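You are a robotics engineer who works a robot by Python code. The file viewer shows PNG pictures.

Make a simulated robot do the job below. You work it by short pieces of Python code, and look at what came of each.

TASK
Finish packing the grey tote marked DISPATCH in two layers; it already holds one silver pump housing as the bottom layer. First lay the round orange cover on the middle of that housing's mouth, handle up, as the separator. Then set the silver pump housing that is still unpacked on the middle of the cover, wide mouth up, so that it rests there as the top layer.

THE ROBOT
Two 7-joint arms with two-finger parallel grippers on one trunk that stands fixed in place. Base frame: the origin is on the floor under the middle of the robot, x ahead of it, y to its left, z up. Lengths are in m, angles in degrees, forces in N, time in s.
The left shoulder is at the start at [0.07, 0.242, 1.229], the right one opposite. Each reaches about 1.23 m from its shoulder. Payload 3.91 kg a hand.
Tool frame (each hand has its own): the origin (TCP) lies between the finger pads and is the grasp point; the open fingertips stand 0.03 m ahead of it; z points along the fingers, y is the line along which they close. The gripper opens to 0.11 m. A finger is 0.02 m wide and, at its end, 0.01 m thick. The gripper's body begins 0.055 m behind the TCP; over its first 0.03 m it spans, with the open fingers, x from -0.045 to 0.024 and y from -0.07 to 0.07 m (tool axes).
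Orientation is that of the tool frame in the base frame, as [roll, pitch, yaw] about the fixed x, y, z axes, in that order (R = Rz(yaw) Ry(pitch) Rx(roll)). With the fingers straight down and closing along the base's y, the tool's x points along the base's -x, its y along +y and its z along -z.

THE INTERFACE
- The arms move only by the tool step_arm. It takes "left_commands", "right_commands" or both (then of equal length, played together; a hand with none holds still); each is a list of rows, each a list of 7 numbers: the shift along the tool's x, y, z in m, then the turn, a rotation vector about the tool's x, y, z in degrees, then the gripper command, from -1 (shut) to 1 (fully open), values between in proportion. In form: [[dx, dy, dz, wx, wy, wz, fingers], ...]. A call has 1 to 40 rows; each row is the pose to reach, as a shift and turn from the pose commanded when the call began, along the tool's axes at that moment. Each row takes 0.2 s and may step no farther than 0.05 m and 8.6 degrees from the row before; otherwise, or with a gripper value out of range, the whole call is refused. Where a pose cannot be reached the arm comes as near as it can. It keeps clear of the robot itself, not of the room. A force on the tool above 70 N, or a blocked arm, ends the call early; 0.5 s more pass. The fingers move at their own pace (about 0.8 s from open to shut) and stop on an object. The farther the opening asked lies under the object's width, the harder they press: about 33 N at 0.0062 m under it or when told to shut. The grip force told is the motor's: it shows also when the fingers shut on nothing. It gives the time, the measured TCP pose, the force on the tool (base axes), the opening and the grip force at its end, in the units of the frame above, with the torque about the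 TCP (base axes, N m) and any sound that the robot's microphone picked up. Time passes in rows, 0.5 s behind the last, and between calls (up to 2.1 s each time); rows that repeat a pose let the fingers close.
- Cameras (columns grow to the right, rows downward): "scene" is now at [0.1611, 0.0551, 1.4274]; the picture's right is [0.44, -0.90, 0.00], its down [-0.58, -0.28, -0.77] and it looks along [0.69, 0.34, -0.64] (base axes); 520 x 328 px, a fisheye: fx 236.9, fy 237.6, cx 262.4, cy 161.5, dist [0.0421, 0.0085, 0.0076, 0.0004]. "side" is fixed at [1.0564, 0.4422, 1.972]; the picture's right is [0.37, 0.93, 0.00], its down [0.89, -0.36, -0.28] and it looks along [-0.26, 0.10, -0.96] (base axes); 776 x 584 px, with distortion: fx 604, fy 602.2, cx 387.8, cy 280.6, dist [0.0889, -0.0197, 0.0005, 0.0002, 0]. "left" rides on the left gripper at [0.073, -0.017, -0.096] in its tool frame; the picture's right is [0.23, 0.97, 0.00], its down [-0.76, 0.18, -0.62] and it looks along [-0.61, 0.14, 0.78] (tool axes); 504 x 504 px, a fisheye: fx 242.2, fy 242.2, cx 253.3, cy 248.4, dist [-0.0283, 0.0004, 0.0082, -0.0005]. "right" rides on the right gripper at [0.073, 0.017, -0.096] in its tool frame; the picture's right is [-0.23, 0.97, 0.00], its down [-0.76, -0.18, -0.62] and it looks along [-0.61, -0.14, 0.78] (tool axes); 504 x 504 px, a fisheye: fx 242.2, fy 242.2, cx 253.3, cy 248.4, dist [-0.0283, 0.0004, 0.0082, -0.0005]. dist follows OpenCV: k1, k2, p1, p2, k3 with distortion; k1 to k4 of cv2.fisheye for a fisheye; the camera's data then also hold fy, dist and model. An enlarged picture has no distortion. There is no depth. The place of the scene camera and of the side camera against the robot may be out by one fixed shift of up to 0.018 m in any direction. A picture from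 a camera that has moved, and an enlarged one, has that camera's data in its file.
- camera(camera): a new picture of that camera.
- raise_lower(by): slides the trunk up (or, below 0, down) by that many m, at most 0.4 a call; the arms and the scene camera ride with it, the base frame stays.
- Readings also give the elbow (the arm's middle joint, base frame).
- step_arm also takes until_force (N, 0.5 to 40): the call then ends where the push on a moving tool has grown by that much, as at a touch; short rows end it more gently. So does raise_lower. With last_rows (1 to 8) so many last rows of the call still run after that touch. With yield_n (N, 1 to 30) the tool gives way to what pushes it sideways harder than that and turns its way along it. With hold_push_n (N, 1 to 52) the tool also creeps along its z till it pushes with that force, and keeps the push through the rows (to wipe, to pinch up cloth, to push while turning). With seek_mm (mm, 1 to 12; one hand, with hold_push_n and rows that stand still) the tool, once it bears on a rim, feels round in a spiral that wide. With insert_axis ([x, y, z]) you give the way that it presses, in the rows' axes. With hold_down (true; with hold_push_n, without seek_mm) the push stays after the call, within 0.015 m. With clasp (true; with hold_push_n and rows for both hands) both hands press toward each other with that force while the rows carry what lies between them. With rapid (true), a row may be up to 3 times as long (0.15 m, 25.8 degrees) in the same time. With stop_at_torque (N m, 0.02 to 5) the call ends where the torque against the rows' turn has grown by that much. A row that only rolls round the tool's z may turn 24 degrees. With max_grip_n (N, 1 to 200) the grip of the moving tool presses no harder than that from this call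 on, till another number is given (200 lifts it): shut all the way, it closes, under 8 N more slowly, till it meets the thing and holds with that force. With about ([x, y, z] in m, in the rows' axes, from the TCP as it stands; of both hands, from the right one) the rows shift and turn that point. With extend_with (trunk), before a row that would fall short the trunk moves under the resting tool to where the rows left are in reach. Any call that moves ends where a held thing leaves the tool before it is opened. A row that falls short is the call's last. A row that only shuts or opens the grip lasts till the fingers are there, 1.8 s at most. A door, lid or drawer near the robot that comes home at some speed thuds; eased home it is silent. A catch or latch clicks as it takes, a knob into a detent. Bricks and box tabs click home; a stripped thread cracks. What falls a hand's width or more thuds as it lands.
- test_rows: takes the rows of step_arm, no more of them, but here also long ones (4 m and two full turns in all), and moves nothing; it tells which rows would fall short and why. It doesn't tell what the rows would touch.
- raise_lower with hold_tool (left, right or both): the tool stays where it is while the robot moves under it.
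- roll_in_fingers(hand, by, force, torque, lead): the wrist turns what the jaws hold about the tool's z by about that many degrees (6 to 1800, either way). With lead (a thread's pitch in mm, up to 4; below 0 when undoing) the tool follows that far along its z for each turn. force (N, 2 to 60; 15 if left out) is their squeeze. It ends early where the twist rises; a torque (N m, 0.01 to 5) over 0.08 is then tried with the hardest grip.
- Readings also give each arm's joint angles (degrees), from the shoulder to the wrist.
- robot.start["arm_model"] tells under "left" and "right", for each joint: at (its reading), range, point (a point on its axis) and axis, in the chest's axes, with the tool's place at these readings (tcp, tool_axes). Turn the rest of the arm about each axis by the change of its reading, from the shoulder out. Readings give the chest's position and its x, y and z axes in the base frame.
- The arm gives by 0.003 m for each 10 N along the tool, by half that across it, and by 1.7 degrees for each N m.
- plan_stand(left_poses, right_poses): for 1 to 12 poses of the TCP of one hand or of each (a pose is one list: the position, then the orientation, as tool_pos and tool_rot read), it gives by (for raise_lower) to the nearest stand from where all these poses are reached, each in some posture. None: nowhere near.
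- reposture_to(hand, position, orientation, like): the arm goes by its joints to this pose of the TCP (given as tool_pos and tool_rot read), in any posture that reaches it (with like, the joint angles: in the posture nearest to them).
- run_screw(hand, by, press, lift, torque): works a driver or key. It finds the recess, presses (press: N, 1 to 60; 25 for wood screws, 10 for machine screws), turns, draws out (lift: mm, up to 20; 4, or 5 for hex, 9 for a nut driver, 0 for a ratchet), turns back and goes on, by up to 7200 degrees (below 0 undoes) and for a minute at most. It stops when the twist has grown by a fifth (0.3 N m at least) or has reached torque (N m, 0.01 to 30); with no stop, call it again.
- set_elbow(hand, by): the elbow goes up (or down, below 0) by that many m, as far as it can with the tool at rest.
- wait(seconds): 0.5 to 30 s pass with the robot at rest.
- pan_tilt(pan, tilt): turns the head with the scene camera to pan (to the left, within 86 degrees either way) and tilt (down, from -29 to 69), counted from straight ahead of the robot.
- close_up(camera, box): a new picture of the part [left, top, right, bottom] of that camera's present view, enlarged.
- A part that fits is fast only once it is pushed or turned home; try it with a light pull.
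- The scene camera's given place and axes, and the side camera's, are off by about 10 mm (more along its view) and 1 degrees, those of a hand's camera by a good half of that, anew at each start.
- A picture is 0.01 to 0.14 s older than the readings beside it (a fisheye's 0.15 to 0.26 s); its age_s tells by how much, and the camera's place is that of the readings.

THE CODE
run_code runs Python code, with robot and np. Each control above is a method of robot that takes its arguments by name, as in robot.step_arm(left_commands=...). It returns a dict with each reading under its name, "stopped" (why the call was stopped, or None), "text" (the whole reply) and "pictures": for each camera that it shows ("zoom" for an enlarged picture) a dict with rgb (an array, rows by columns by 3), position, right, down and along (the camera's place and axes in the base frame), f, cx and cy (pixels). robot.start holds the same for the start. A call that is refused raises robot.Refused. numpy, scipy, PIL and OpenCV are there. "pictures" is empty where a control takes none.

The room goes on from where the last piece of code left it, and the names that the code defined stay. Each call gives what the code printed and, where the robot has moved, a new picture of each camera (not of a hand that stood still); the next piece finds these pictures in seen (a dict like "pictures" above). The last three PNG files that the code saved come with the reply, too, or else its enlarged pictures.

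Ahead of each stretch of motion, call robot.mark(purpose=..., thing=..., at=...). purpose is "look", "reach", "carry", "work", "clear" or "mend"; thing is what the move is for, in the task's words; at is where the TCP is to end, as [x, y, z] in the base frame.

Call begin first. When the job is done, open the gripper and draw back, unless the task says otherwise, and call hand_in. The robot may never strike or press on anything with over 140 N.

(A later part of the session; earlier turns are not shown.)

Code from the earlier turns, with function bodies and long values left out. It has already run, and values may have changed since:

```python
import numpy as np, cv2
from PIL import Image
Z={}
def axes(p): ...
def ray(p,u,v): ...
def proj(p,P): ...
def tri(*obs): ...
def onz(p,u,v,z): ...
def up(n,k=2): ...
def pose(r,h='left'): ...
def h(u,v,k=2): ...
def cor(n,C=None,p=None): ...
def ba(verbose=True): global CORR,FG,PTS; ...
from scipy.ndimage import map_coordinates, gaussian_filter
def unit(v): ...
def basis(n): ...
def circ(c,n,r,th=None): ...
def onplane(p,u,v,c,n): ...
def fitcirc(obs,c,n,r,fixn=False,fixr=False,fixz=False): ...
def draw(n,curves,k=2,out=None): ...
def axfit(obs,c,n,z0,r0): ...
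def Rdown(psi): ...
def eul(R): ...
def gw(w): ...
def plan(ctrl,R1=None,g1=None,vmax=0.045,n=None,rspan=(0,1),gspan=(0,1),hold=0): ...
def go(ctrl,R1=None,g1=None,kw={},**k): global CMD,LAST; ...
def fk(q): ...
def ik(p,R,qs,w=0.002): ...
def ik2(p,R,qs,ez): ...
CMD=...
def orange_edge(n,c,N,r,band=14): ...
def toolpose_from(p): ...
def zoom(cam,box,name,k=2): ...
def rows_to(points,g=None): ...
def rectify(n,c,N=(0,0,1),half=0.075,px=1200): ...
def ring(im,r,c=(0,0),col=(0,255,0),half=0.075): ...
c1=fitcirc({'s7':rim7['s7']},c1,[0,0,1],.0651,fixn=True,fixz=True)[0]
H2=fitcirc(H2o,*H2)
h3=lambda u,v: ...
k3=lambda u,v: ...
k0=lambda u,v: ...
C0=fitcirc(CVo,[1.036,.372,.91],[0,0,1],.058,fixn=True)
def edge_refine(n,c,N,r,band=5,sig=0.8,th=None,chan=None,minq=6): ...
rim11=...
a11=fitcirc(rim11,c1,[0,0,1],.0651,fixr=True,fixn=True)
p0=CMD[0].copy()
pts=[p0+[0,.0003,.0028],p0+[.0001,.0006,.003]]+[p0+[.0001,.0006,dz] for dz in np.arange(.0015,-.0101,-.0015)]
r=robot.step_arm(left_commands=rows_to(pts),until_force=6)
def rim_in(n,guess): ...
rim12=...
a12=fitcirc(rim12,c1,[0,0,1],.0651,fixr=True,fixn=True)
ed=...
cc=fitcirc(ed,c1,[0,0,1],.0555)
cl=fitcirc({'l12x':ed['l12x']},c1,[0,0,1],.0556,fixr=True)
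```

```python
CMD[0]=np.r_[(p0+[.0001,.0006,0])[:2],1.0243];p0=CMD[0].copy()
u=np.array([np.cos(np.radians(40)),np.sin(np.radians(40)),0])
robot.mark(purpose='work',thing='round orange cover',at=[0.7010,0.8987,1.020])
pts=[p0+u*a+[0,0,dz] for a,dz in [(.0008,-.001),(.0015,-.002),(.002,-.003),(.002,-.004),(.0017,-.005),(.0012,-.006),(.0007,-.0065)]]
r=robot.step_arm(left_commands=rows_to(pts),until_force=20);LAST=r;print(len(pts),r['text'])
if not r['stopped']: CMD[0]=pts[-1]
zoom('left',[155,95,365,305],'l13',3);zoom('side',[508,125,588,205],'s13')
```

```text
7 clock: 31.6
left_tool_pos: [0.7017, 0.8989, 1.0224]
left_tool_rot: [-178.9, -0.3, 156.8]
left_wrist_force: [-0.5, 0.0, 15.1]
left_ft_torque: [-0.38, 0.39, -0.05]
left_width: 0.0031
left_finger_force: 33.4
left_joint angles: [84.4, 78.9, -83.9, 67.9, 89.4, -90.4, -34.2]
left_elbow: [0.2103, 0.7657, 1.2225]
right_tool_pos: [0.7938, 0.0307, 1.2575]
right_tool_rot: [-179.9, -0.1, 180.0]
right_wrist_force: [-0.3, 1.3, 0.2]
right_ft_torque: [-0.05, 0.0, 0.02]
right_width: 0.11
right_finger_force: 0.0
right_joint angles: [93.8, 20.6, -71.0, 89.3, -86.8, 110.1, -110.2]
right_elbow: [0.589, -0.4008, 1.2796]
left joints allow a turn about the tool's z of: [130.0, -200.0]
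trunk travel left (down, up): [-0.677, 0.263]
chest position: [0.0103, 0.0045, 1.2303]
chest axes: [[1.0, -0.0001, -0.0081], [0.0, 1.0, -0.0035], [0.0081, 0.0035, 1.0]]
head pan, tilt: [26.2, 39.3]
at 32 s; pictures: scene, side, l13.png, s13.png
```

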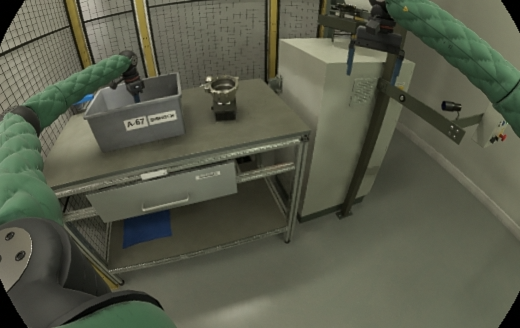

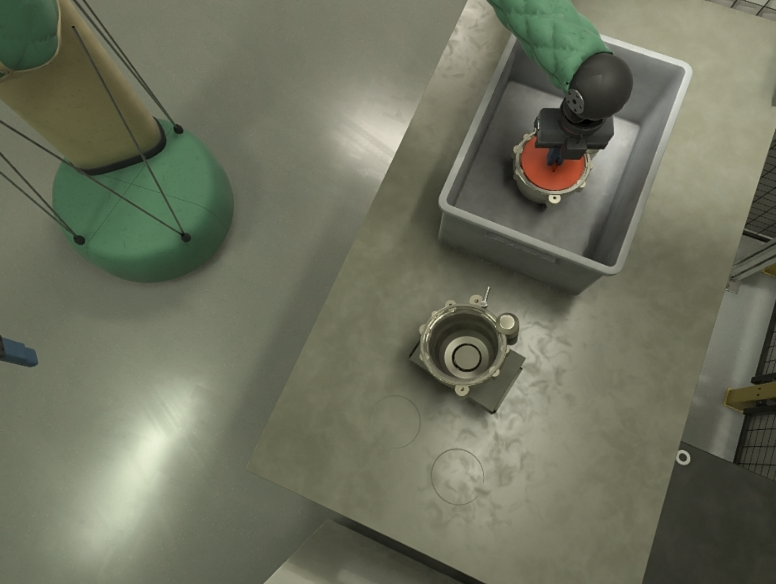

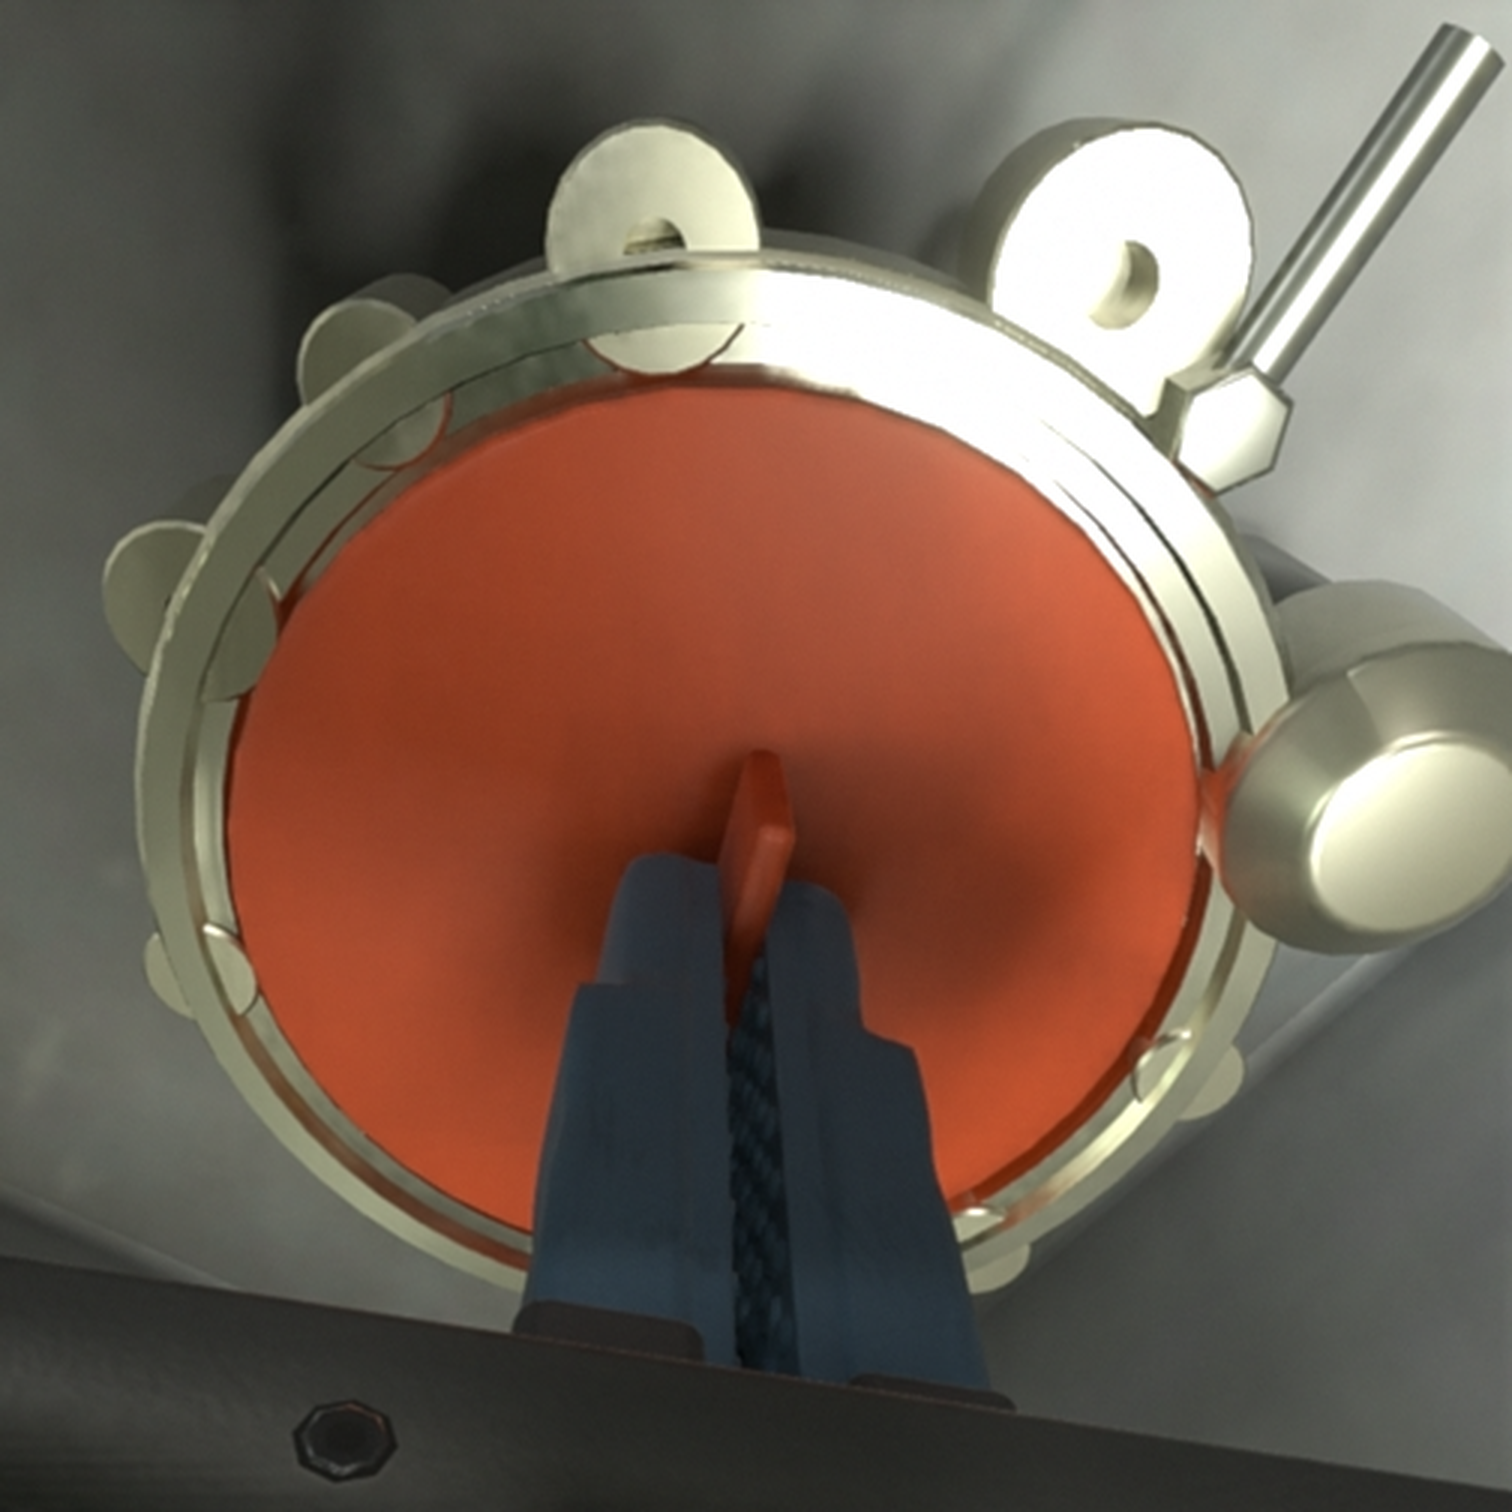

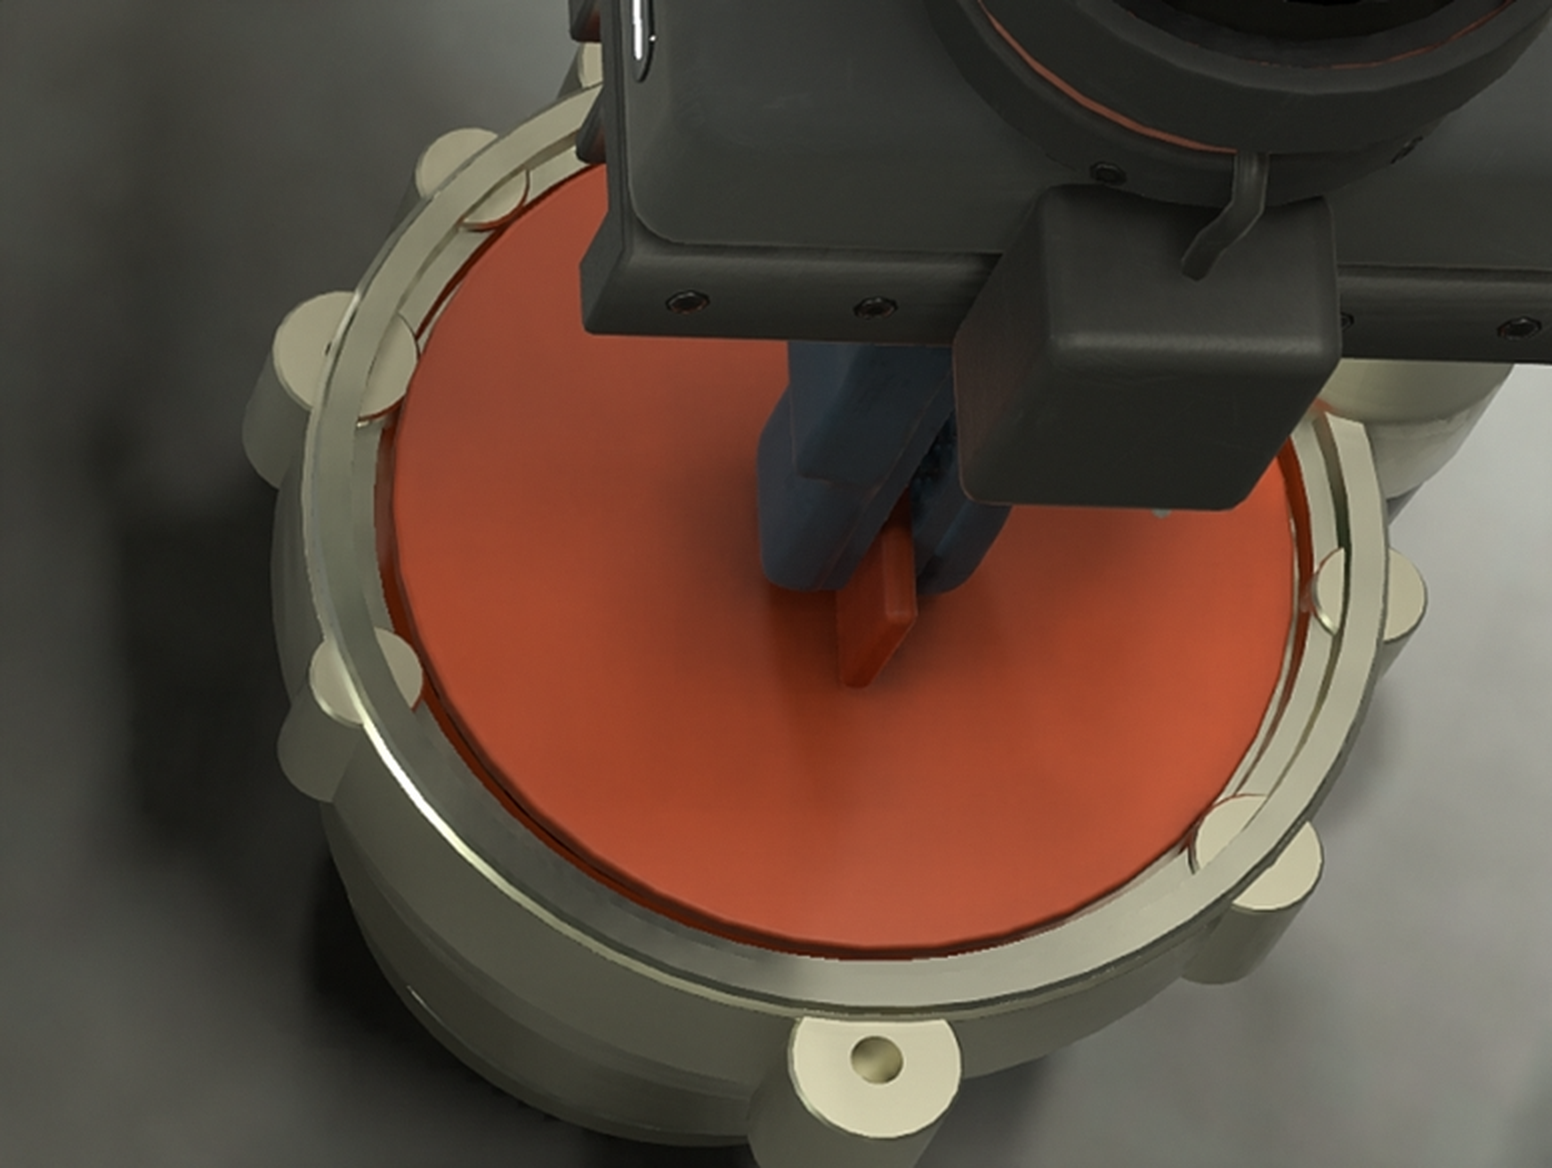

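```python
rim13={'l13':[h3(740,250),h3(135,775),h3(208,524),h3(306,406),h3(423,321),h3(548,272),h3(994,313),h3(1220,498),h3(1289,692),h3(195,1017),h3(290,1150),h3(400,1238),h3(520,1292),h3(1100,1196),h3(1271,965)]}
a13=fitcirc(rim13,c1,[0,0,1],.0651,fixr=True,fixn=True)
Z['l13x']=dict(Z['l13']);Z['l13x']['position']=Z['l13']['position']+c1-a13[0]
ed={'l13x':[h3(740,386),h3(229,830),h3(246,700),h3(330,556),h3(450,452),h3(600,396),h3(900,411),h3(1050,498),h3(1150,620),h3(1198,790),h3(265,990),h3(372,1135),h3(525,1225),h3(1172,970),h3(1080,1110),h3(960,1194)],
's13':[h(604,163),h(460,281),h(392,480),h(428,680),h(530,825),h(700,921),h(900,951),h(1296,560),h(1260,722),h(1100,895)]}
cc=fitcirc(ed,c1,[0,0,1],.0555);print(cc[0]-c1)
cl=fitcirc({'l13x':ed['l13x']},c1,[0,0,1],.0556,fixr=True);print(cl[0]-c1)
```

```text
c [0.6998 0.8985 0.9907] n [-0. -0.  1.] tilt 0.00 r 0.0651 med 0.09
c [0.7007 0.8967 0.9884] n [0.0308 0.0114 0.9995] tilt 1.88 r 0.0553 med 0.11
[ 0.0002 -0.0002 -0.002 ]
c [0.7012 0.8967 0.9875] n [0.0272 0.0145 0.9995] tilt 1.77 r 0.0556 med 0.12
[ 0.0007 -0.0003 -0.003 ]
at 32 s; pictures: none, as the robot has not moved
```

```python
robot.mark(purpose='clear',thing='round orange cover',at=[0.701,0.898,1.06])
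rows=[[0,0,-.002,0,0,0,gw(.03)],[0,0,-.003,0,0,0,gw(.04)],[0,0,-.008,0,0,0,gw(.045)],[0,0,-.02,0,0,0,gw(.045)],[0,0,-.035,0,0,0,gw(.045)]]
r=robot.step_arm(left_commands=rows);CMD[0]=CMD[0]+[0,0,.035];CMD[2]=gw(.045);LAST=r;print(r['text'])
zoom('left',[145,60,355,270],'l14',3);zoom('side',[508,125,588,205],'s14')
```

```text
clock: 33.0
left_tool_pos: [0.7019, 0.8995, 1.052]
left_tool_rot: [179.9, -0.1, 156.8]
left_wrist_force: [-0.6, -0.1, 0.0]
left_ft_torque: [0.0, 0.0, -0.01]
left_width: 0.0445
left_finger_force: 0.1
left_joint angles: [85.9, 79.4, -82.3, 69.2, 87.7, -92.7, -33.6]
left_elbow: [0.2087, 0.7639, 1.2284]
right_tool_pos: [0.7942, 0.0315, 1.2575]
right_tool_rot: [-179.8, -0.1, 180.0]
right_wrist_force: [0.3, -0.4, 0.6]
right_ft_torque: [-0.01, 0.0, 0.02]
right_width: 0.11
right_finger_force: 0.1
right_joint angles: [93.8, 20.8, -70.9, 89.6, -86.7, 110.2, -110.1]
right_elbow: [0.585, -0.4012, 1.2776]
left joints allow a turn about the tool's z of: [130.0, -200.0]
trunk travel left (down, up): [-0.677, 0.263]
chest position: [0.0112, 0.0058, 1.2308]
chest axes: [[1.0, 0.0, -0.0094], [0.0, 1.0, -0.005], [0.0094, 0.005, 0.9999]]
head pan, tilt: [26.2, 39.3]
at 33 s; pictures: scene, left, side, l14.png, s14.png
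```

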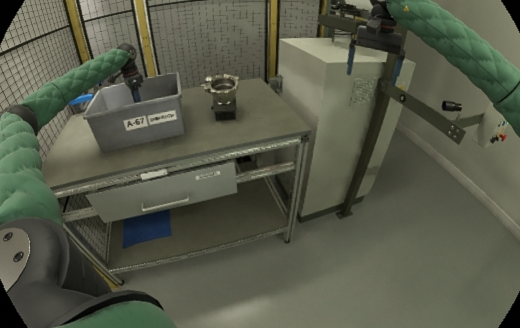

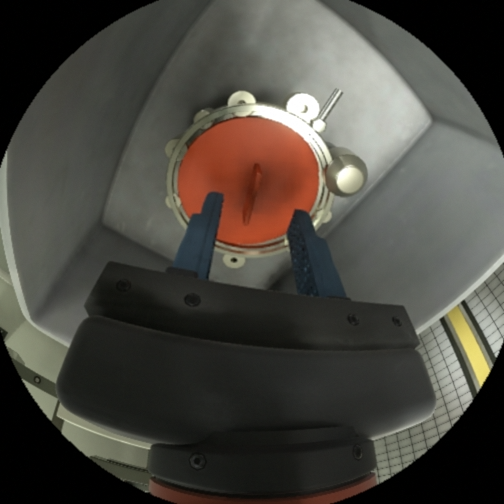

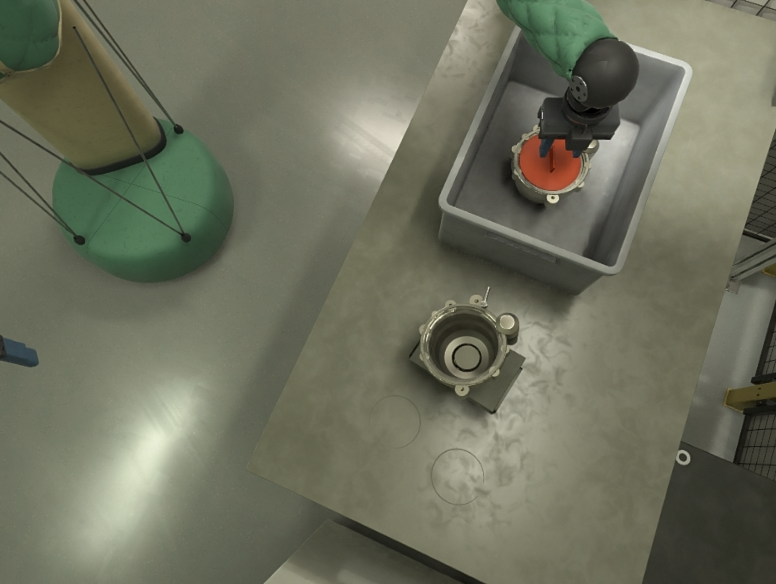

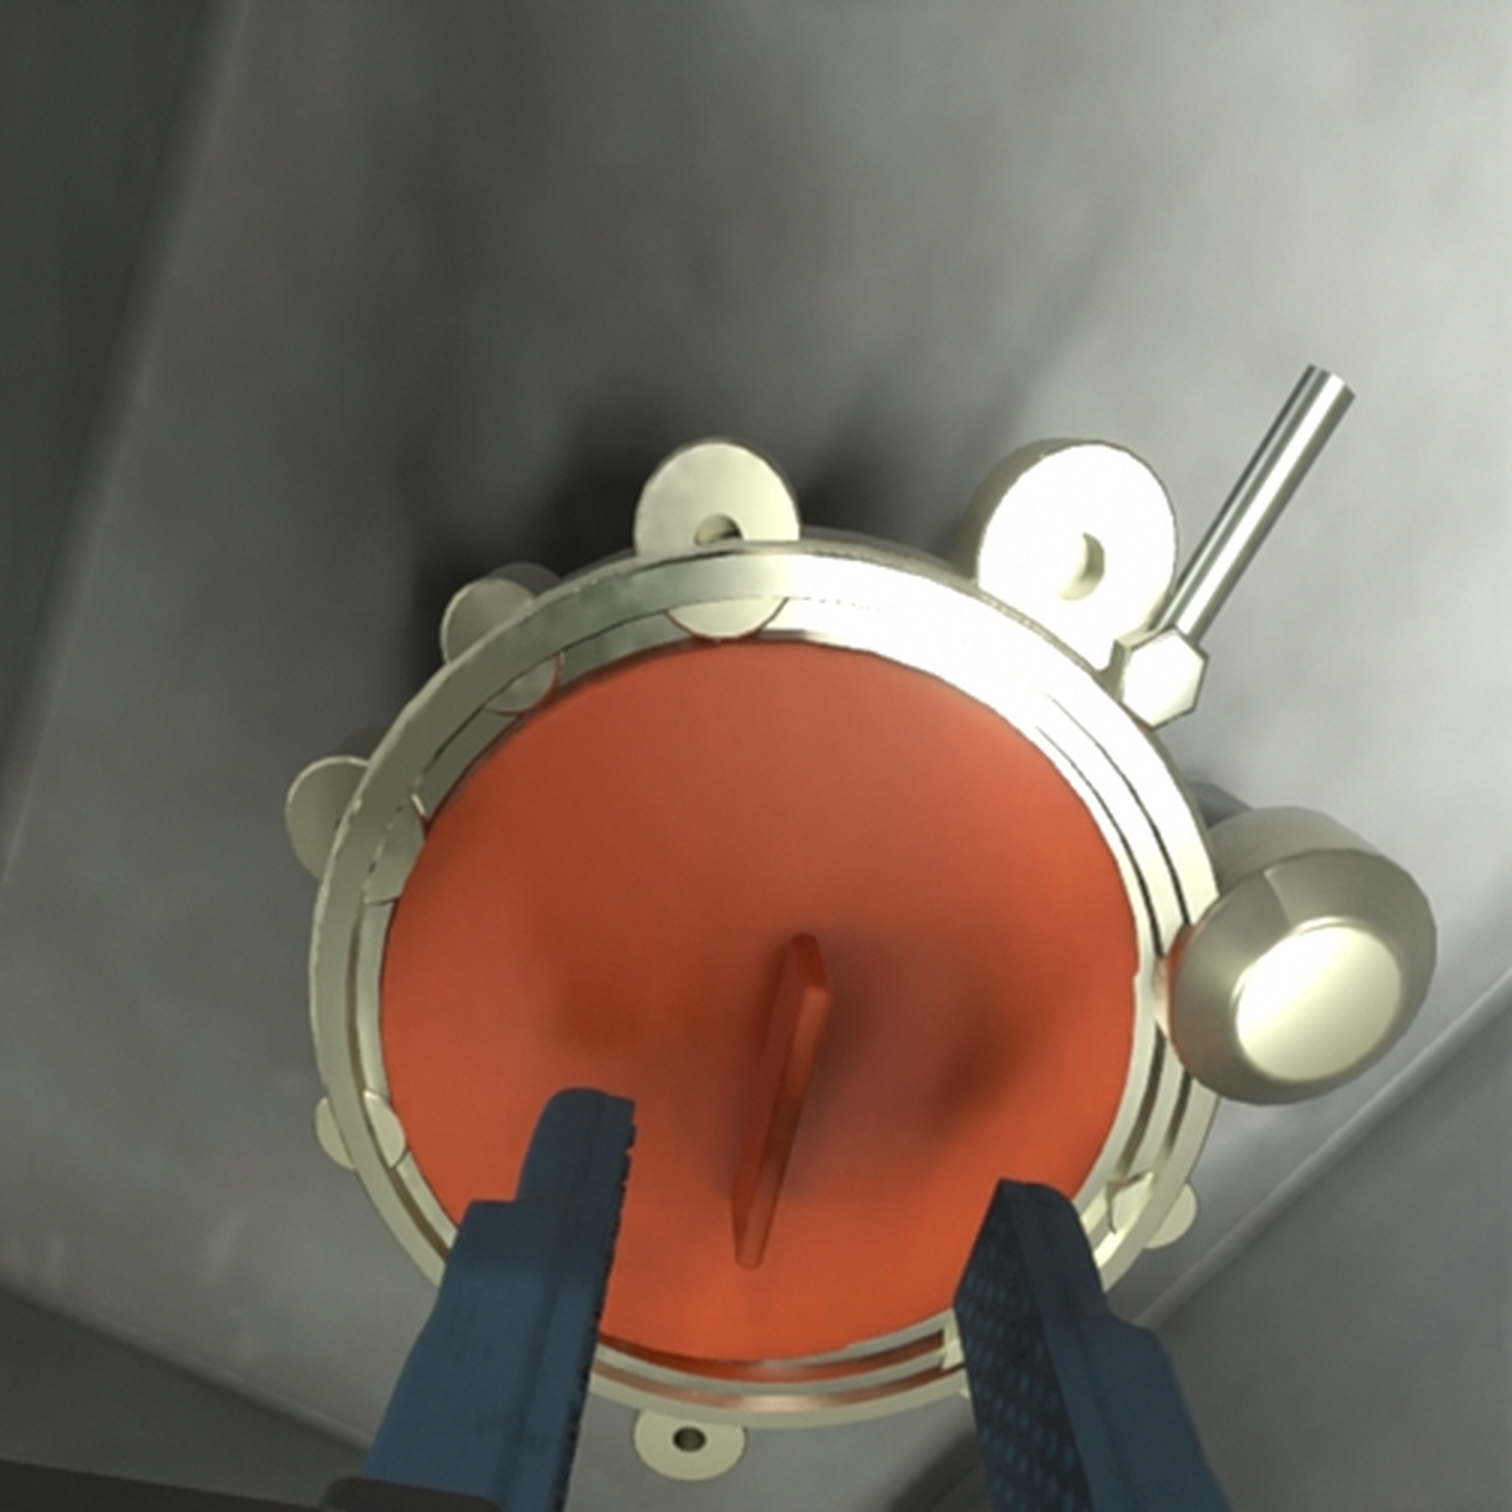

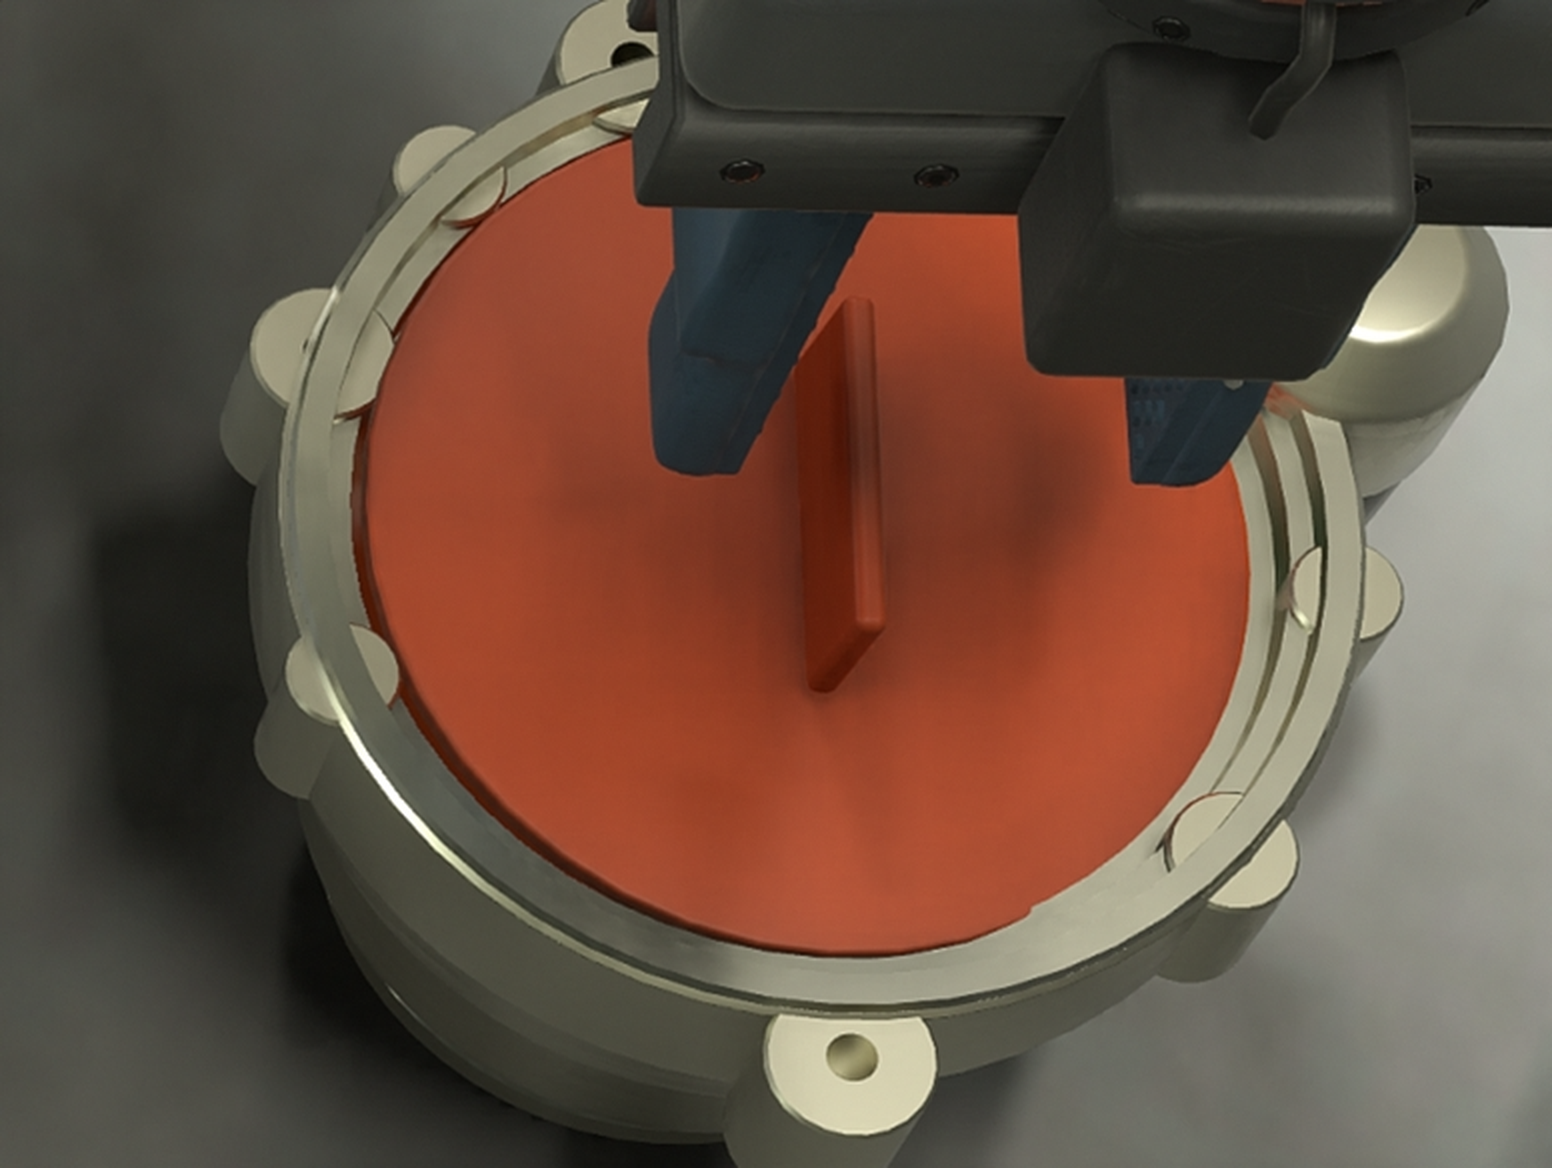

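```python
zoom('side',[418,298,512,392],'s14_h2')
c2,n2,_=H2
im=rectify('s14_h2',c2-n2*.002,n2,px=1500);ring(im,.0553);Image.fromarray(im).save('h2_r.png')
pts=orange_edge('s_c',*C0,band=5);C0=fitcirc({'s_c':pts},*C0,fixn=True,fixz=True)
im=rectify('s_h1',c1-[0,0,.002],px=1500);ring(im,.0553);Image.fromarray(im).save('h1_r.png')
rim14={'s14':[h(279,520),h(1364,560),h(850,1016),h(655,57),h(475,133),h(335,290),h(340,722),h(500,903),h(1210,908)]}
c1n=fitcirc(rim14,c1,[0,0,1],.0651,fixn=True,fixz=True)[0];print(c1n-c1)
a14=fitcirc({'l14':[h3(770,540),h3(308,1000),h3(368,765),h3(445,662),h3(535,598),h3(638,554),h3(980,590),h3(1150,724),h3(1218,880),h3(352,1168),h3(440,1288),h3(635,1410),h3(790,1427),h3(960,1396),h3(1110,1290),h3(1215,1110)]},c1,[0,0,1],.0651,fixr=True,fixn=True)
Z['l14x']=dict(Z['l14']);Z['l14x']['position']=Z['l14']['position']+c1n-a14[0]
HT=[tri((cor('l14x'),*h3(747,1266)),(cor('s14'),*h(870,626))),tri((cor('l14x'),*h3(815,991)),(cor('s14'),*h(858,299)))]
print(HT,[t[0]-c1n for t in HT],np.linalg.norm(HT[0][0]-HT[1][0]))
ed={'l14x':[h3(770,641),h3(381,1000),h3(395,905),h3(470,760),h3(560,688),h3(900,664),h3(1040,757),h3(1120,885),h3(408,1150),h3(455,1228),h3(610,1338),h3(720,1359)],
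's14':[h(630,135),h(430,275),h(364,480),h(400,675),h(510,833),h(680,928),h(860,955),h(980,938)]}
cc=fitcirc(ed,c1n,[0,0,1],.0553,fixr=True);print(cc[0]-c1n)
```

```text
c [1.0348 0.3706 0.9102] n [-0. -0.  1.] tilt 0.00 r 0.0556 med 0.05
c [0.6998 0.8941 0.9904] n [-0.  0.  1.] tilt 0.00 r 0.0655 med 0.09
[-0.0007 -0.0028  0.    ]
c [0.6972 0.8964 0.9935] n [-0. -0.  1.] tilt 0.00 r 0.0651 med 0.17
[(array([0.7198, 0.8867, 1.0055]), array([0.0001, 0.0001])), (array([0.6808, 0.9033, 1.0073]), array([0.0001, 0.0001]))] [array([ 0.02  , -0.0074,  0.0151]), array([-0.019 ,  0.0092,  0.0168])] 0.042379538530781524
c [0.6993 0.8933 0.9881] n [0.0646 0.0321 0.9974] tilt 4.14 r 0.0553 med 0.29
[-0.0005 -0.0008 -0.0024]
at 33 s; pictures: s14_h2.png, h2_r.png, h1_r.png
```

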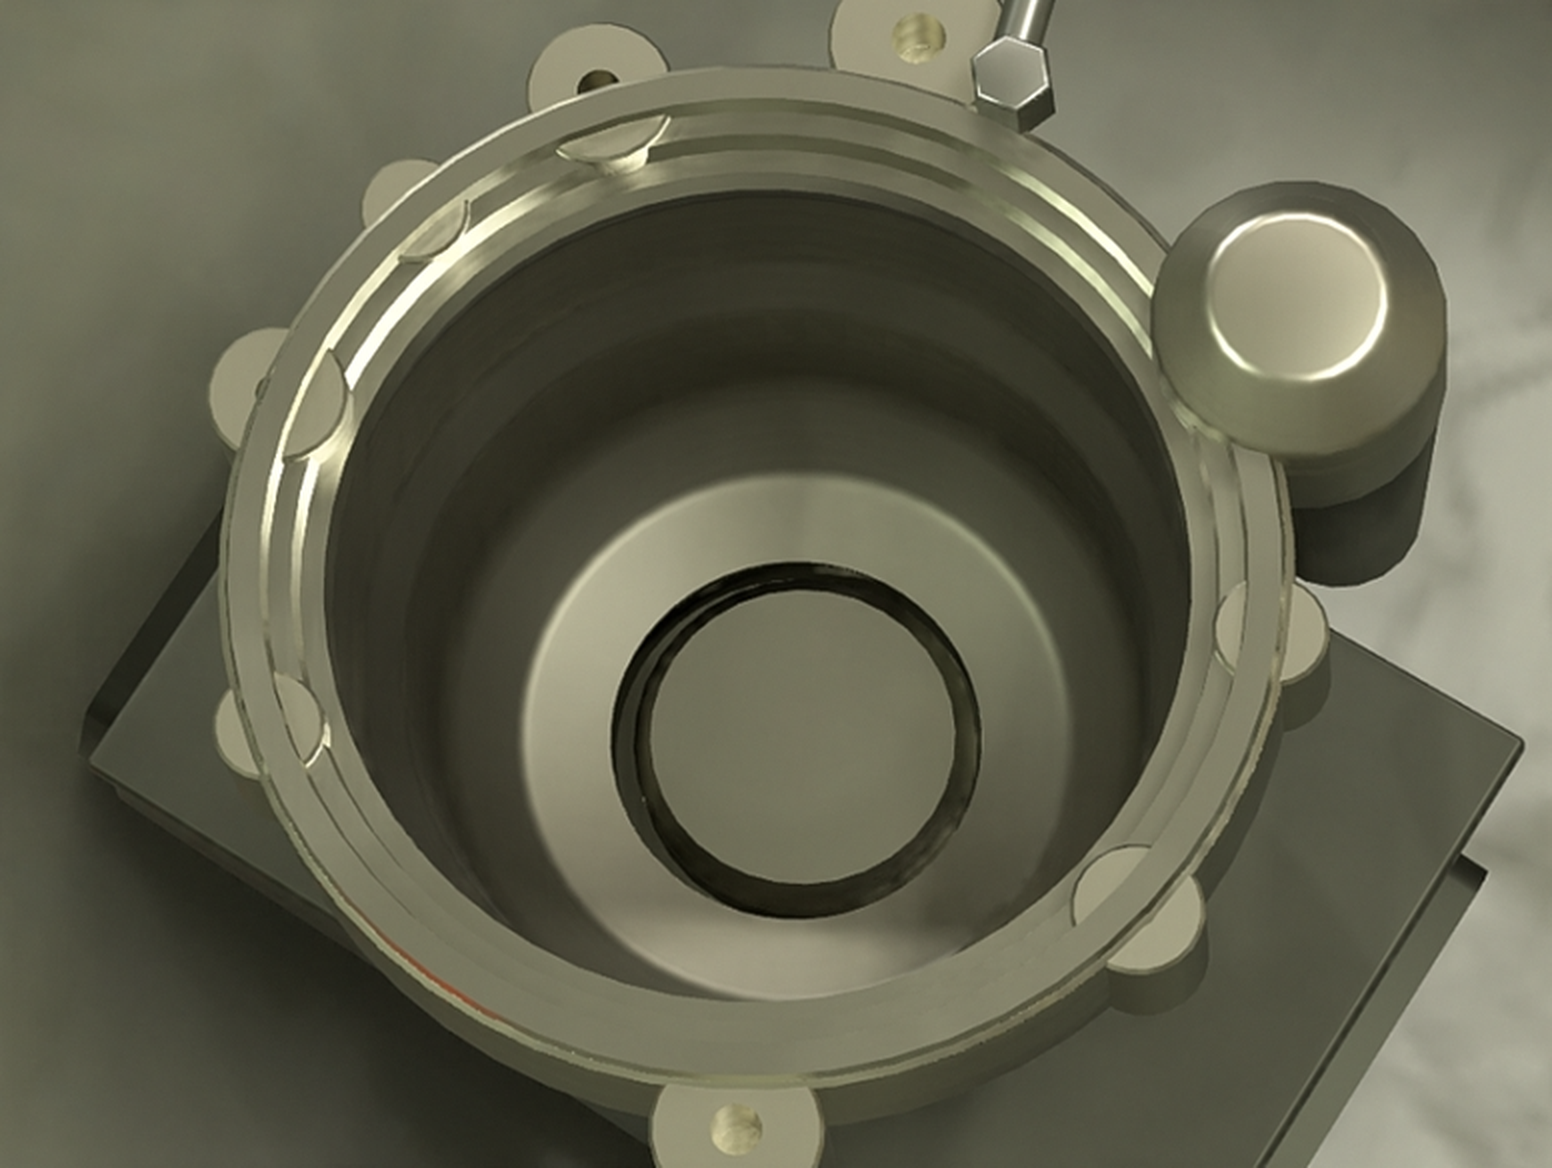

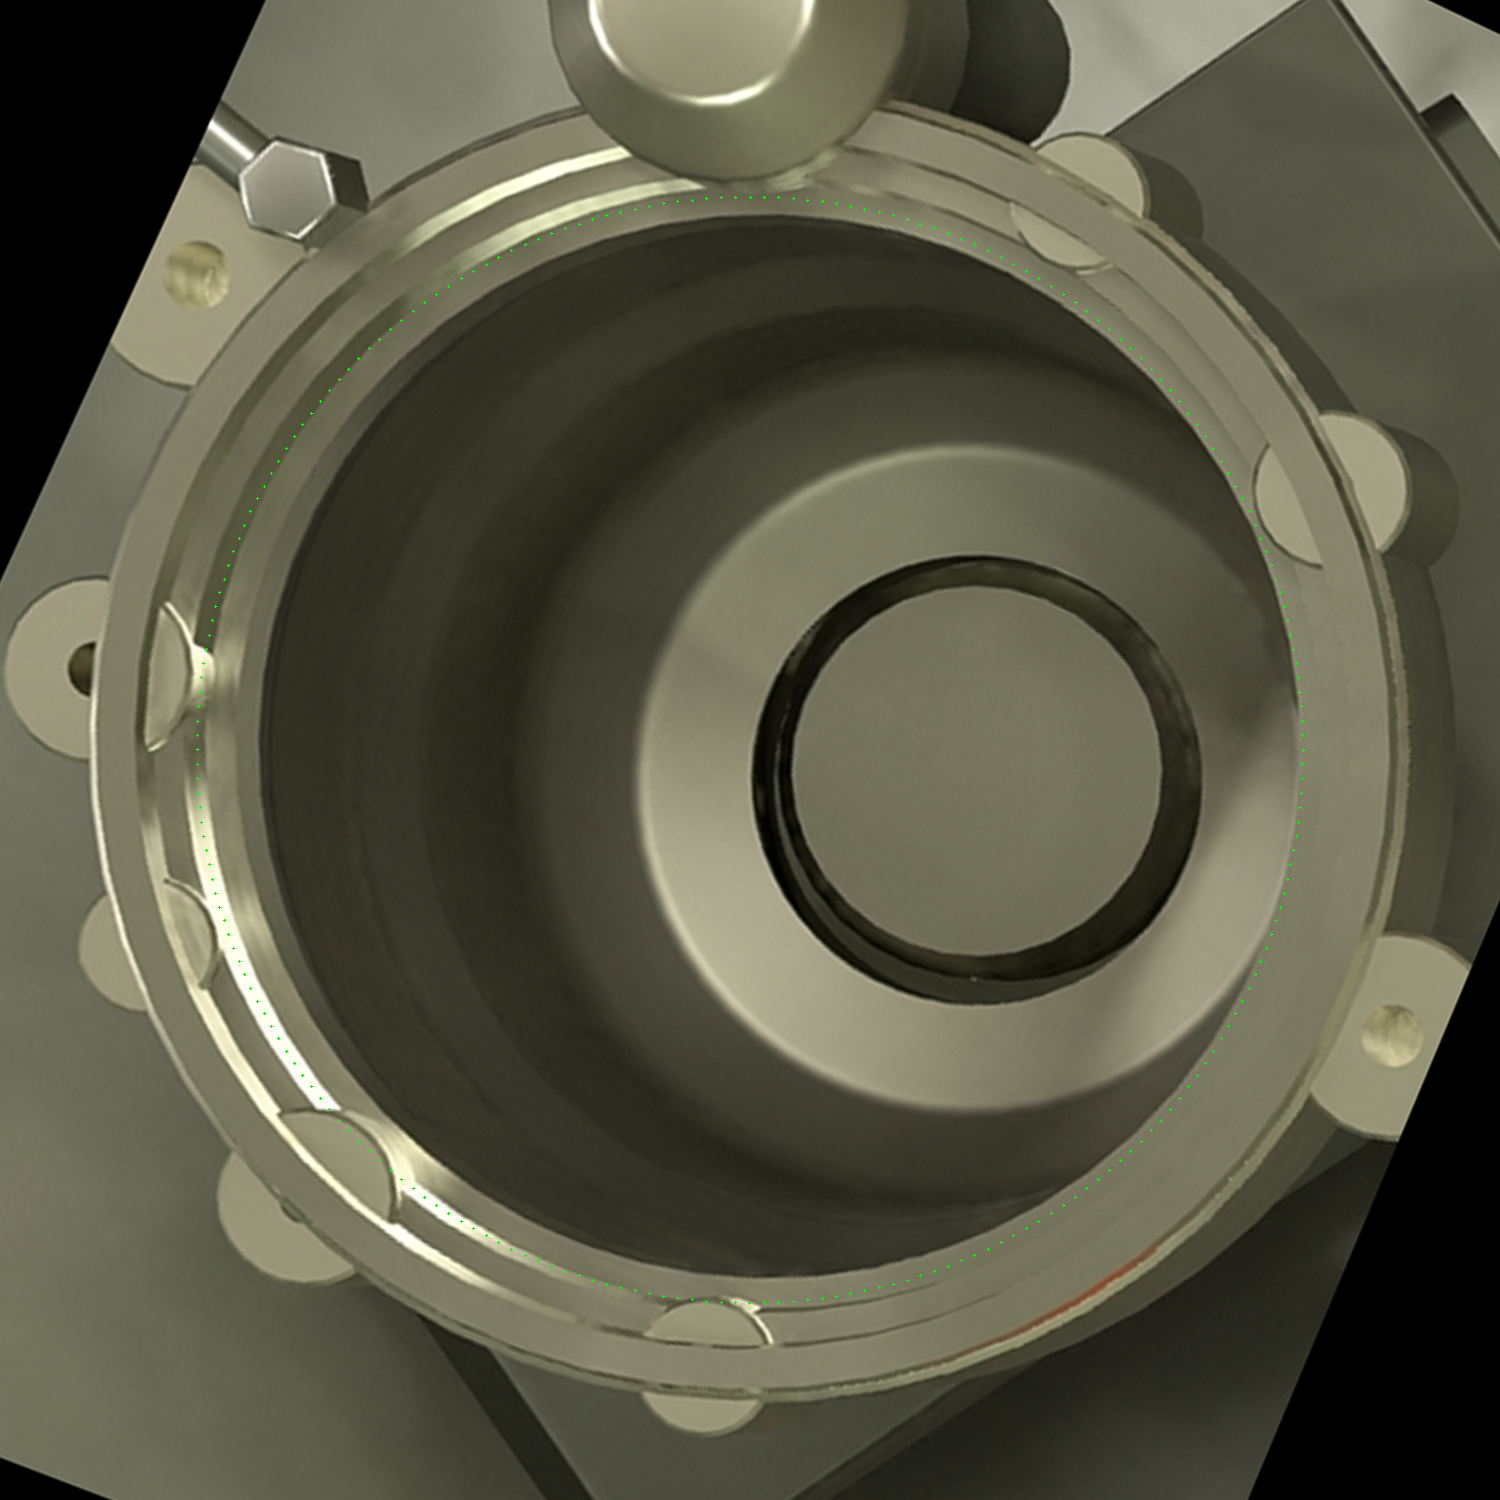

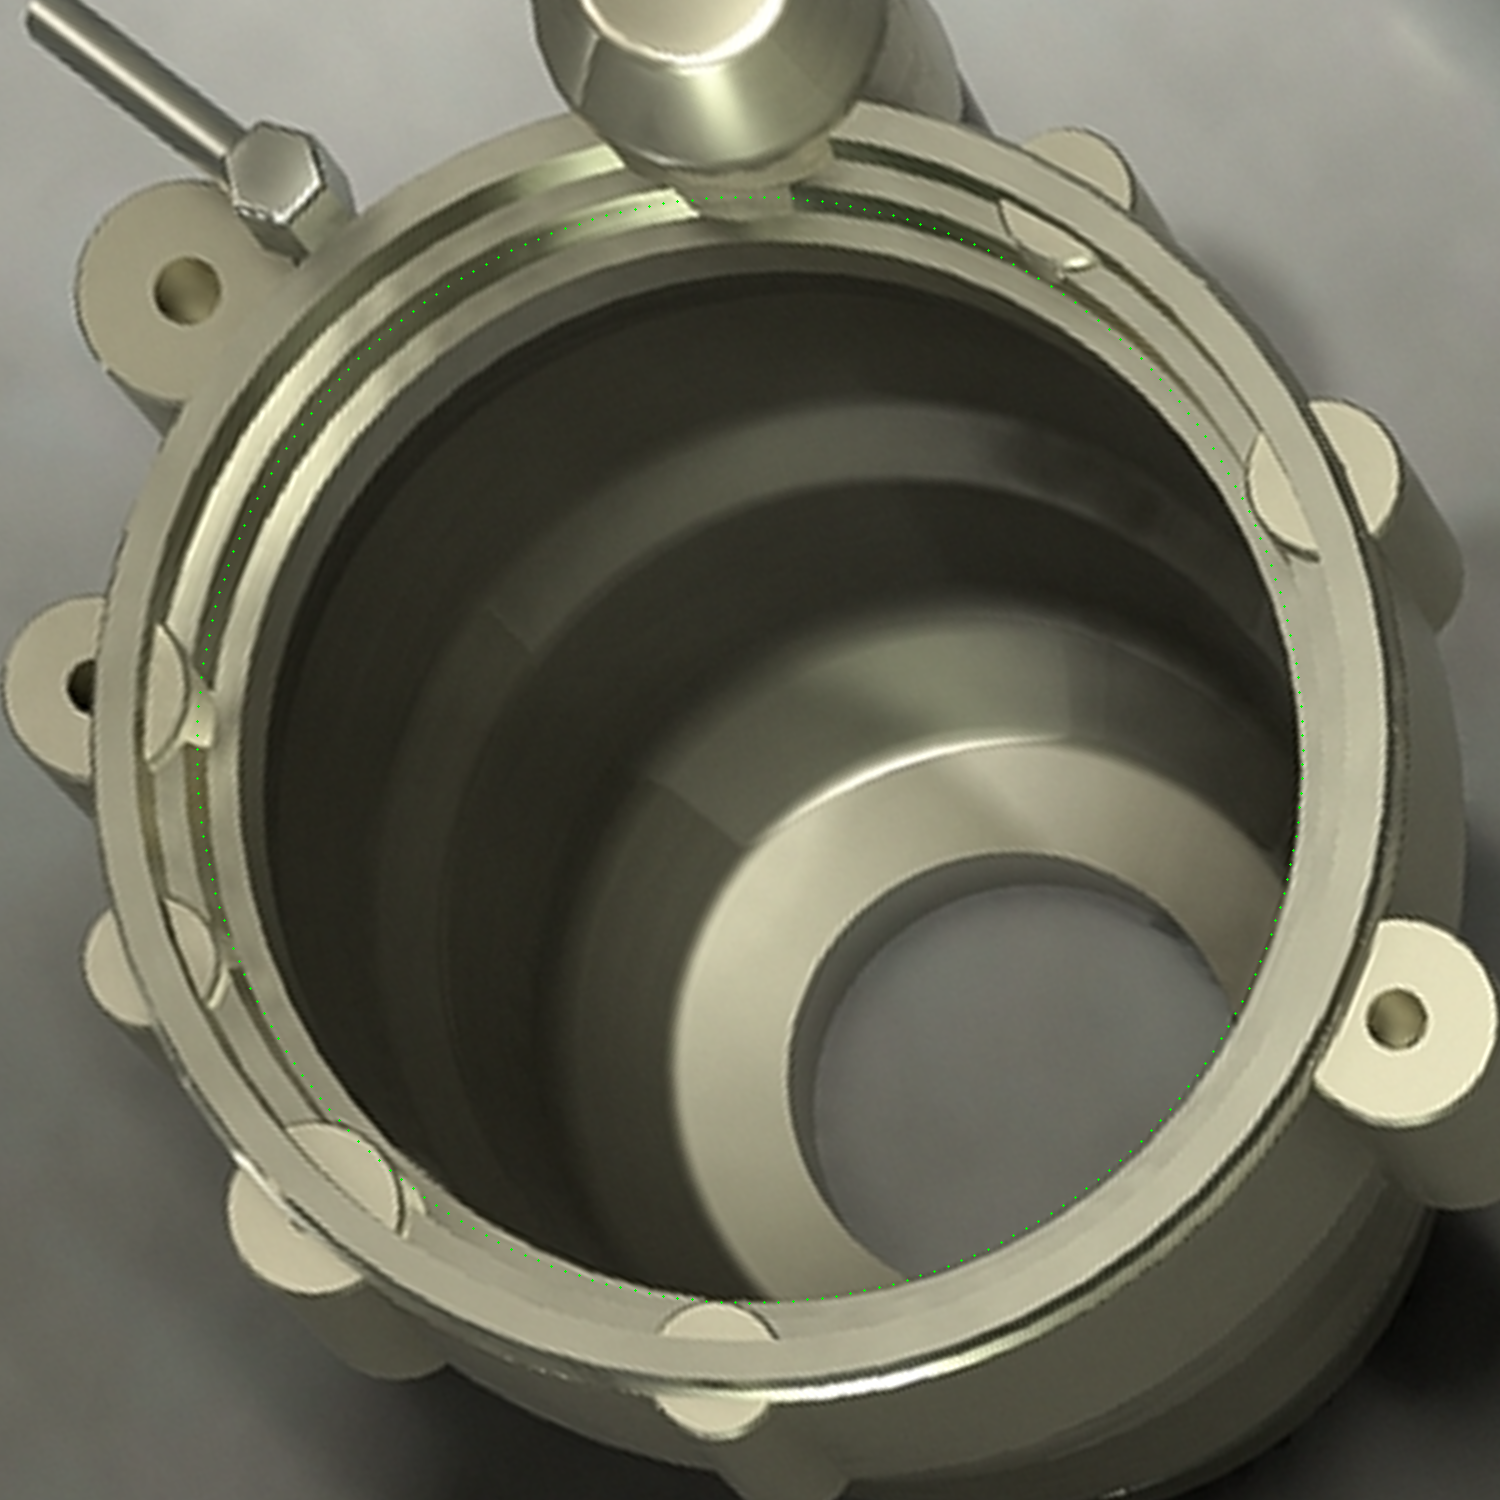

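```python
a2,b2=basis(n2);ang=np.radians(-60);rad=np.cos(ang)*a2+np.sin(ang)*b2
Rg=np.c_[np.cross(-rad,-n2),-rad,-n2];pg=c2+rad*.0589+n2*.002
print(eul(Rg),pg)
ph=pg+n2*.055
ctrl=[CMD[0]+[0,0,.19],ph+n2*.14,ph]
rows,end,X=plan(ctrl,Rg,gw(.04),rspan=(.2,.95));print(X)
t=robot.test_rows(left_commands=rows)['text'];print(t)
if 'every row' in t:
    robot.mark(purpose='reach',thing='unpacked silver pump housing',at=pg.tolist())
    go(ctrl,Rg,gw(.04),rspan=(.2,.95));L15=pose(LAST)
    zoom('left',[200,70,450,320],'l15',3);zoom('side',[505,120,595,210],'s15');zoom('scene',[195,55,260,120],'c15')
```

```text
[ 179.9368   12.7242 -150.6236] [0.9773 0.5566 1.0543]
[[0.7011 0.8986 1.0572]
 [0.7017 0.8976 1.0699]
 [0.7043 0.8938 1.0892]
 [0.7105 0.8844 1.1129]
 [0.7216 0.8678 1.1373]
 [0.7374 0.8442 1.1592]
 [0.757  0.8153 1.1771]
 [0.7794 0.7826 1.1904]
 [0.8035 0.7479 1.1991]
 [0.8285 0.7124 1.2033]
 [0.8538 0.6773 1.2032]
 [0.8785 0.644  1.1988]
 [0.9019 0.6136 1.1902]
 [0.9231 0.5876 1.1774]
 [0.9411 0.5677 1.1609]
 [0.9544 0.5554 1.142 ]
 [0.9623 0.5507 1.1244]
 [0.9658 0.5503 1.1123]
 [0.9668 0.5506 1.1079]]
every row is in reach
19 rows; stopped: None | aim [0.9668 0.5506 1.1079] [ 179.94   12.72 -150.62]
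clock: 37.3
left_tool_pos: [0.9658, 0.551, 1.1069]
left_tool_rot: [179.9, 12.5, -150.8]
left_wrist_force: [0.2, -0.4, -0.9]
left_ft_torque: [-0.04, -0.03, -0.05]
left_width: 0.0413
left_finger_force: 0.0
left_joint angles: [88.1, 51.5, -78.7, 69.9, 75.9, -89.7, 46.3]
left_elbow: [0.4316, 0.6433, 1.2337]
right_tool_pos: [0.7943, 0.0309, 1.2574]
right_tool_rot: [-179.9, -0.1, 180.0]
right_wrist_force: [0.0, -0.1, -0.2]
right_ft_torque: [-0.01, 0.02, -0.04]
right_width: 0.11
right_finger_force: 0.1
right_joint angles: [93.6, 20.8, -71.1, 90.1, -86.9, 110.0, -109.7]
right_elbow: [0.5851, -0.4026, 1.2829]
left joints allow a turn about the tool's z of: [210.0, -130.0]
trunk travel left (down, up): [-0.677, 0.263]
chest position: [0.0152, 0.0043, 1.2362]
chest axes: [[0.9999, -0.0002, -0.0115], [0.0001, 1.0, -0.0031], [0.0115, 0.003, 0.9999]]
head pan, tilt: [26.2, 39.3]
at 37 s; pictures: scene, left, side, l15.png, s15.png, c15.png
```

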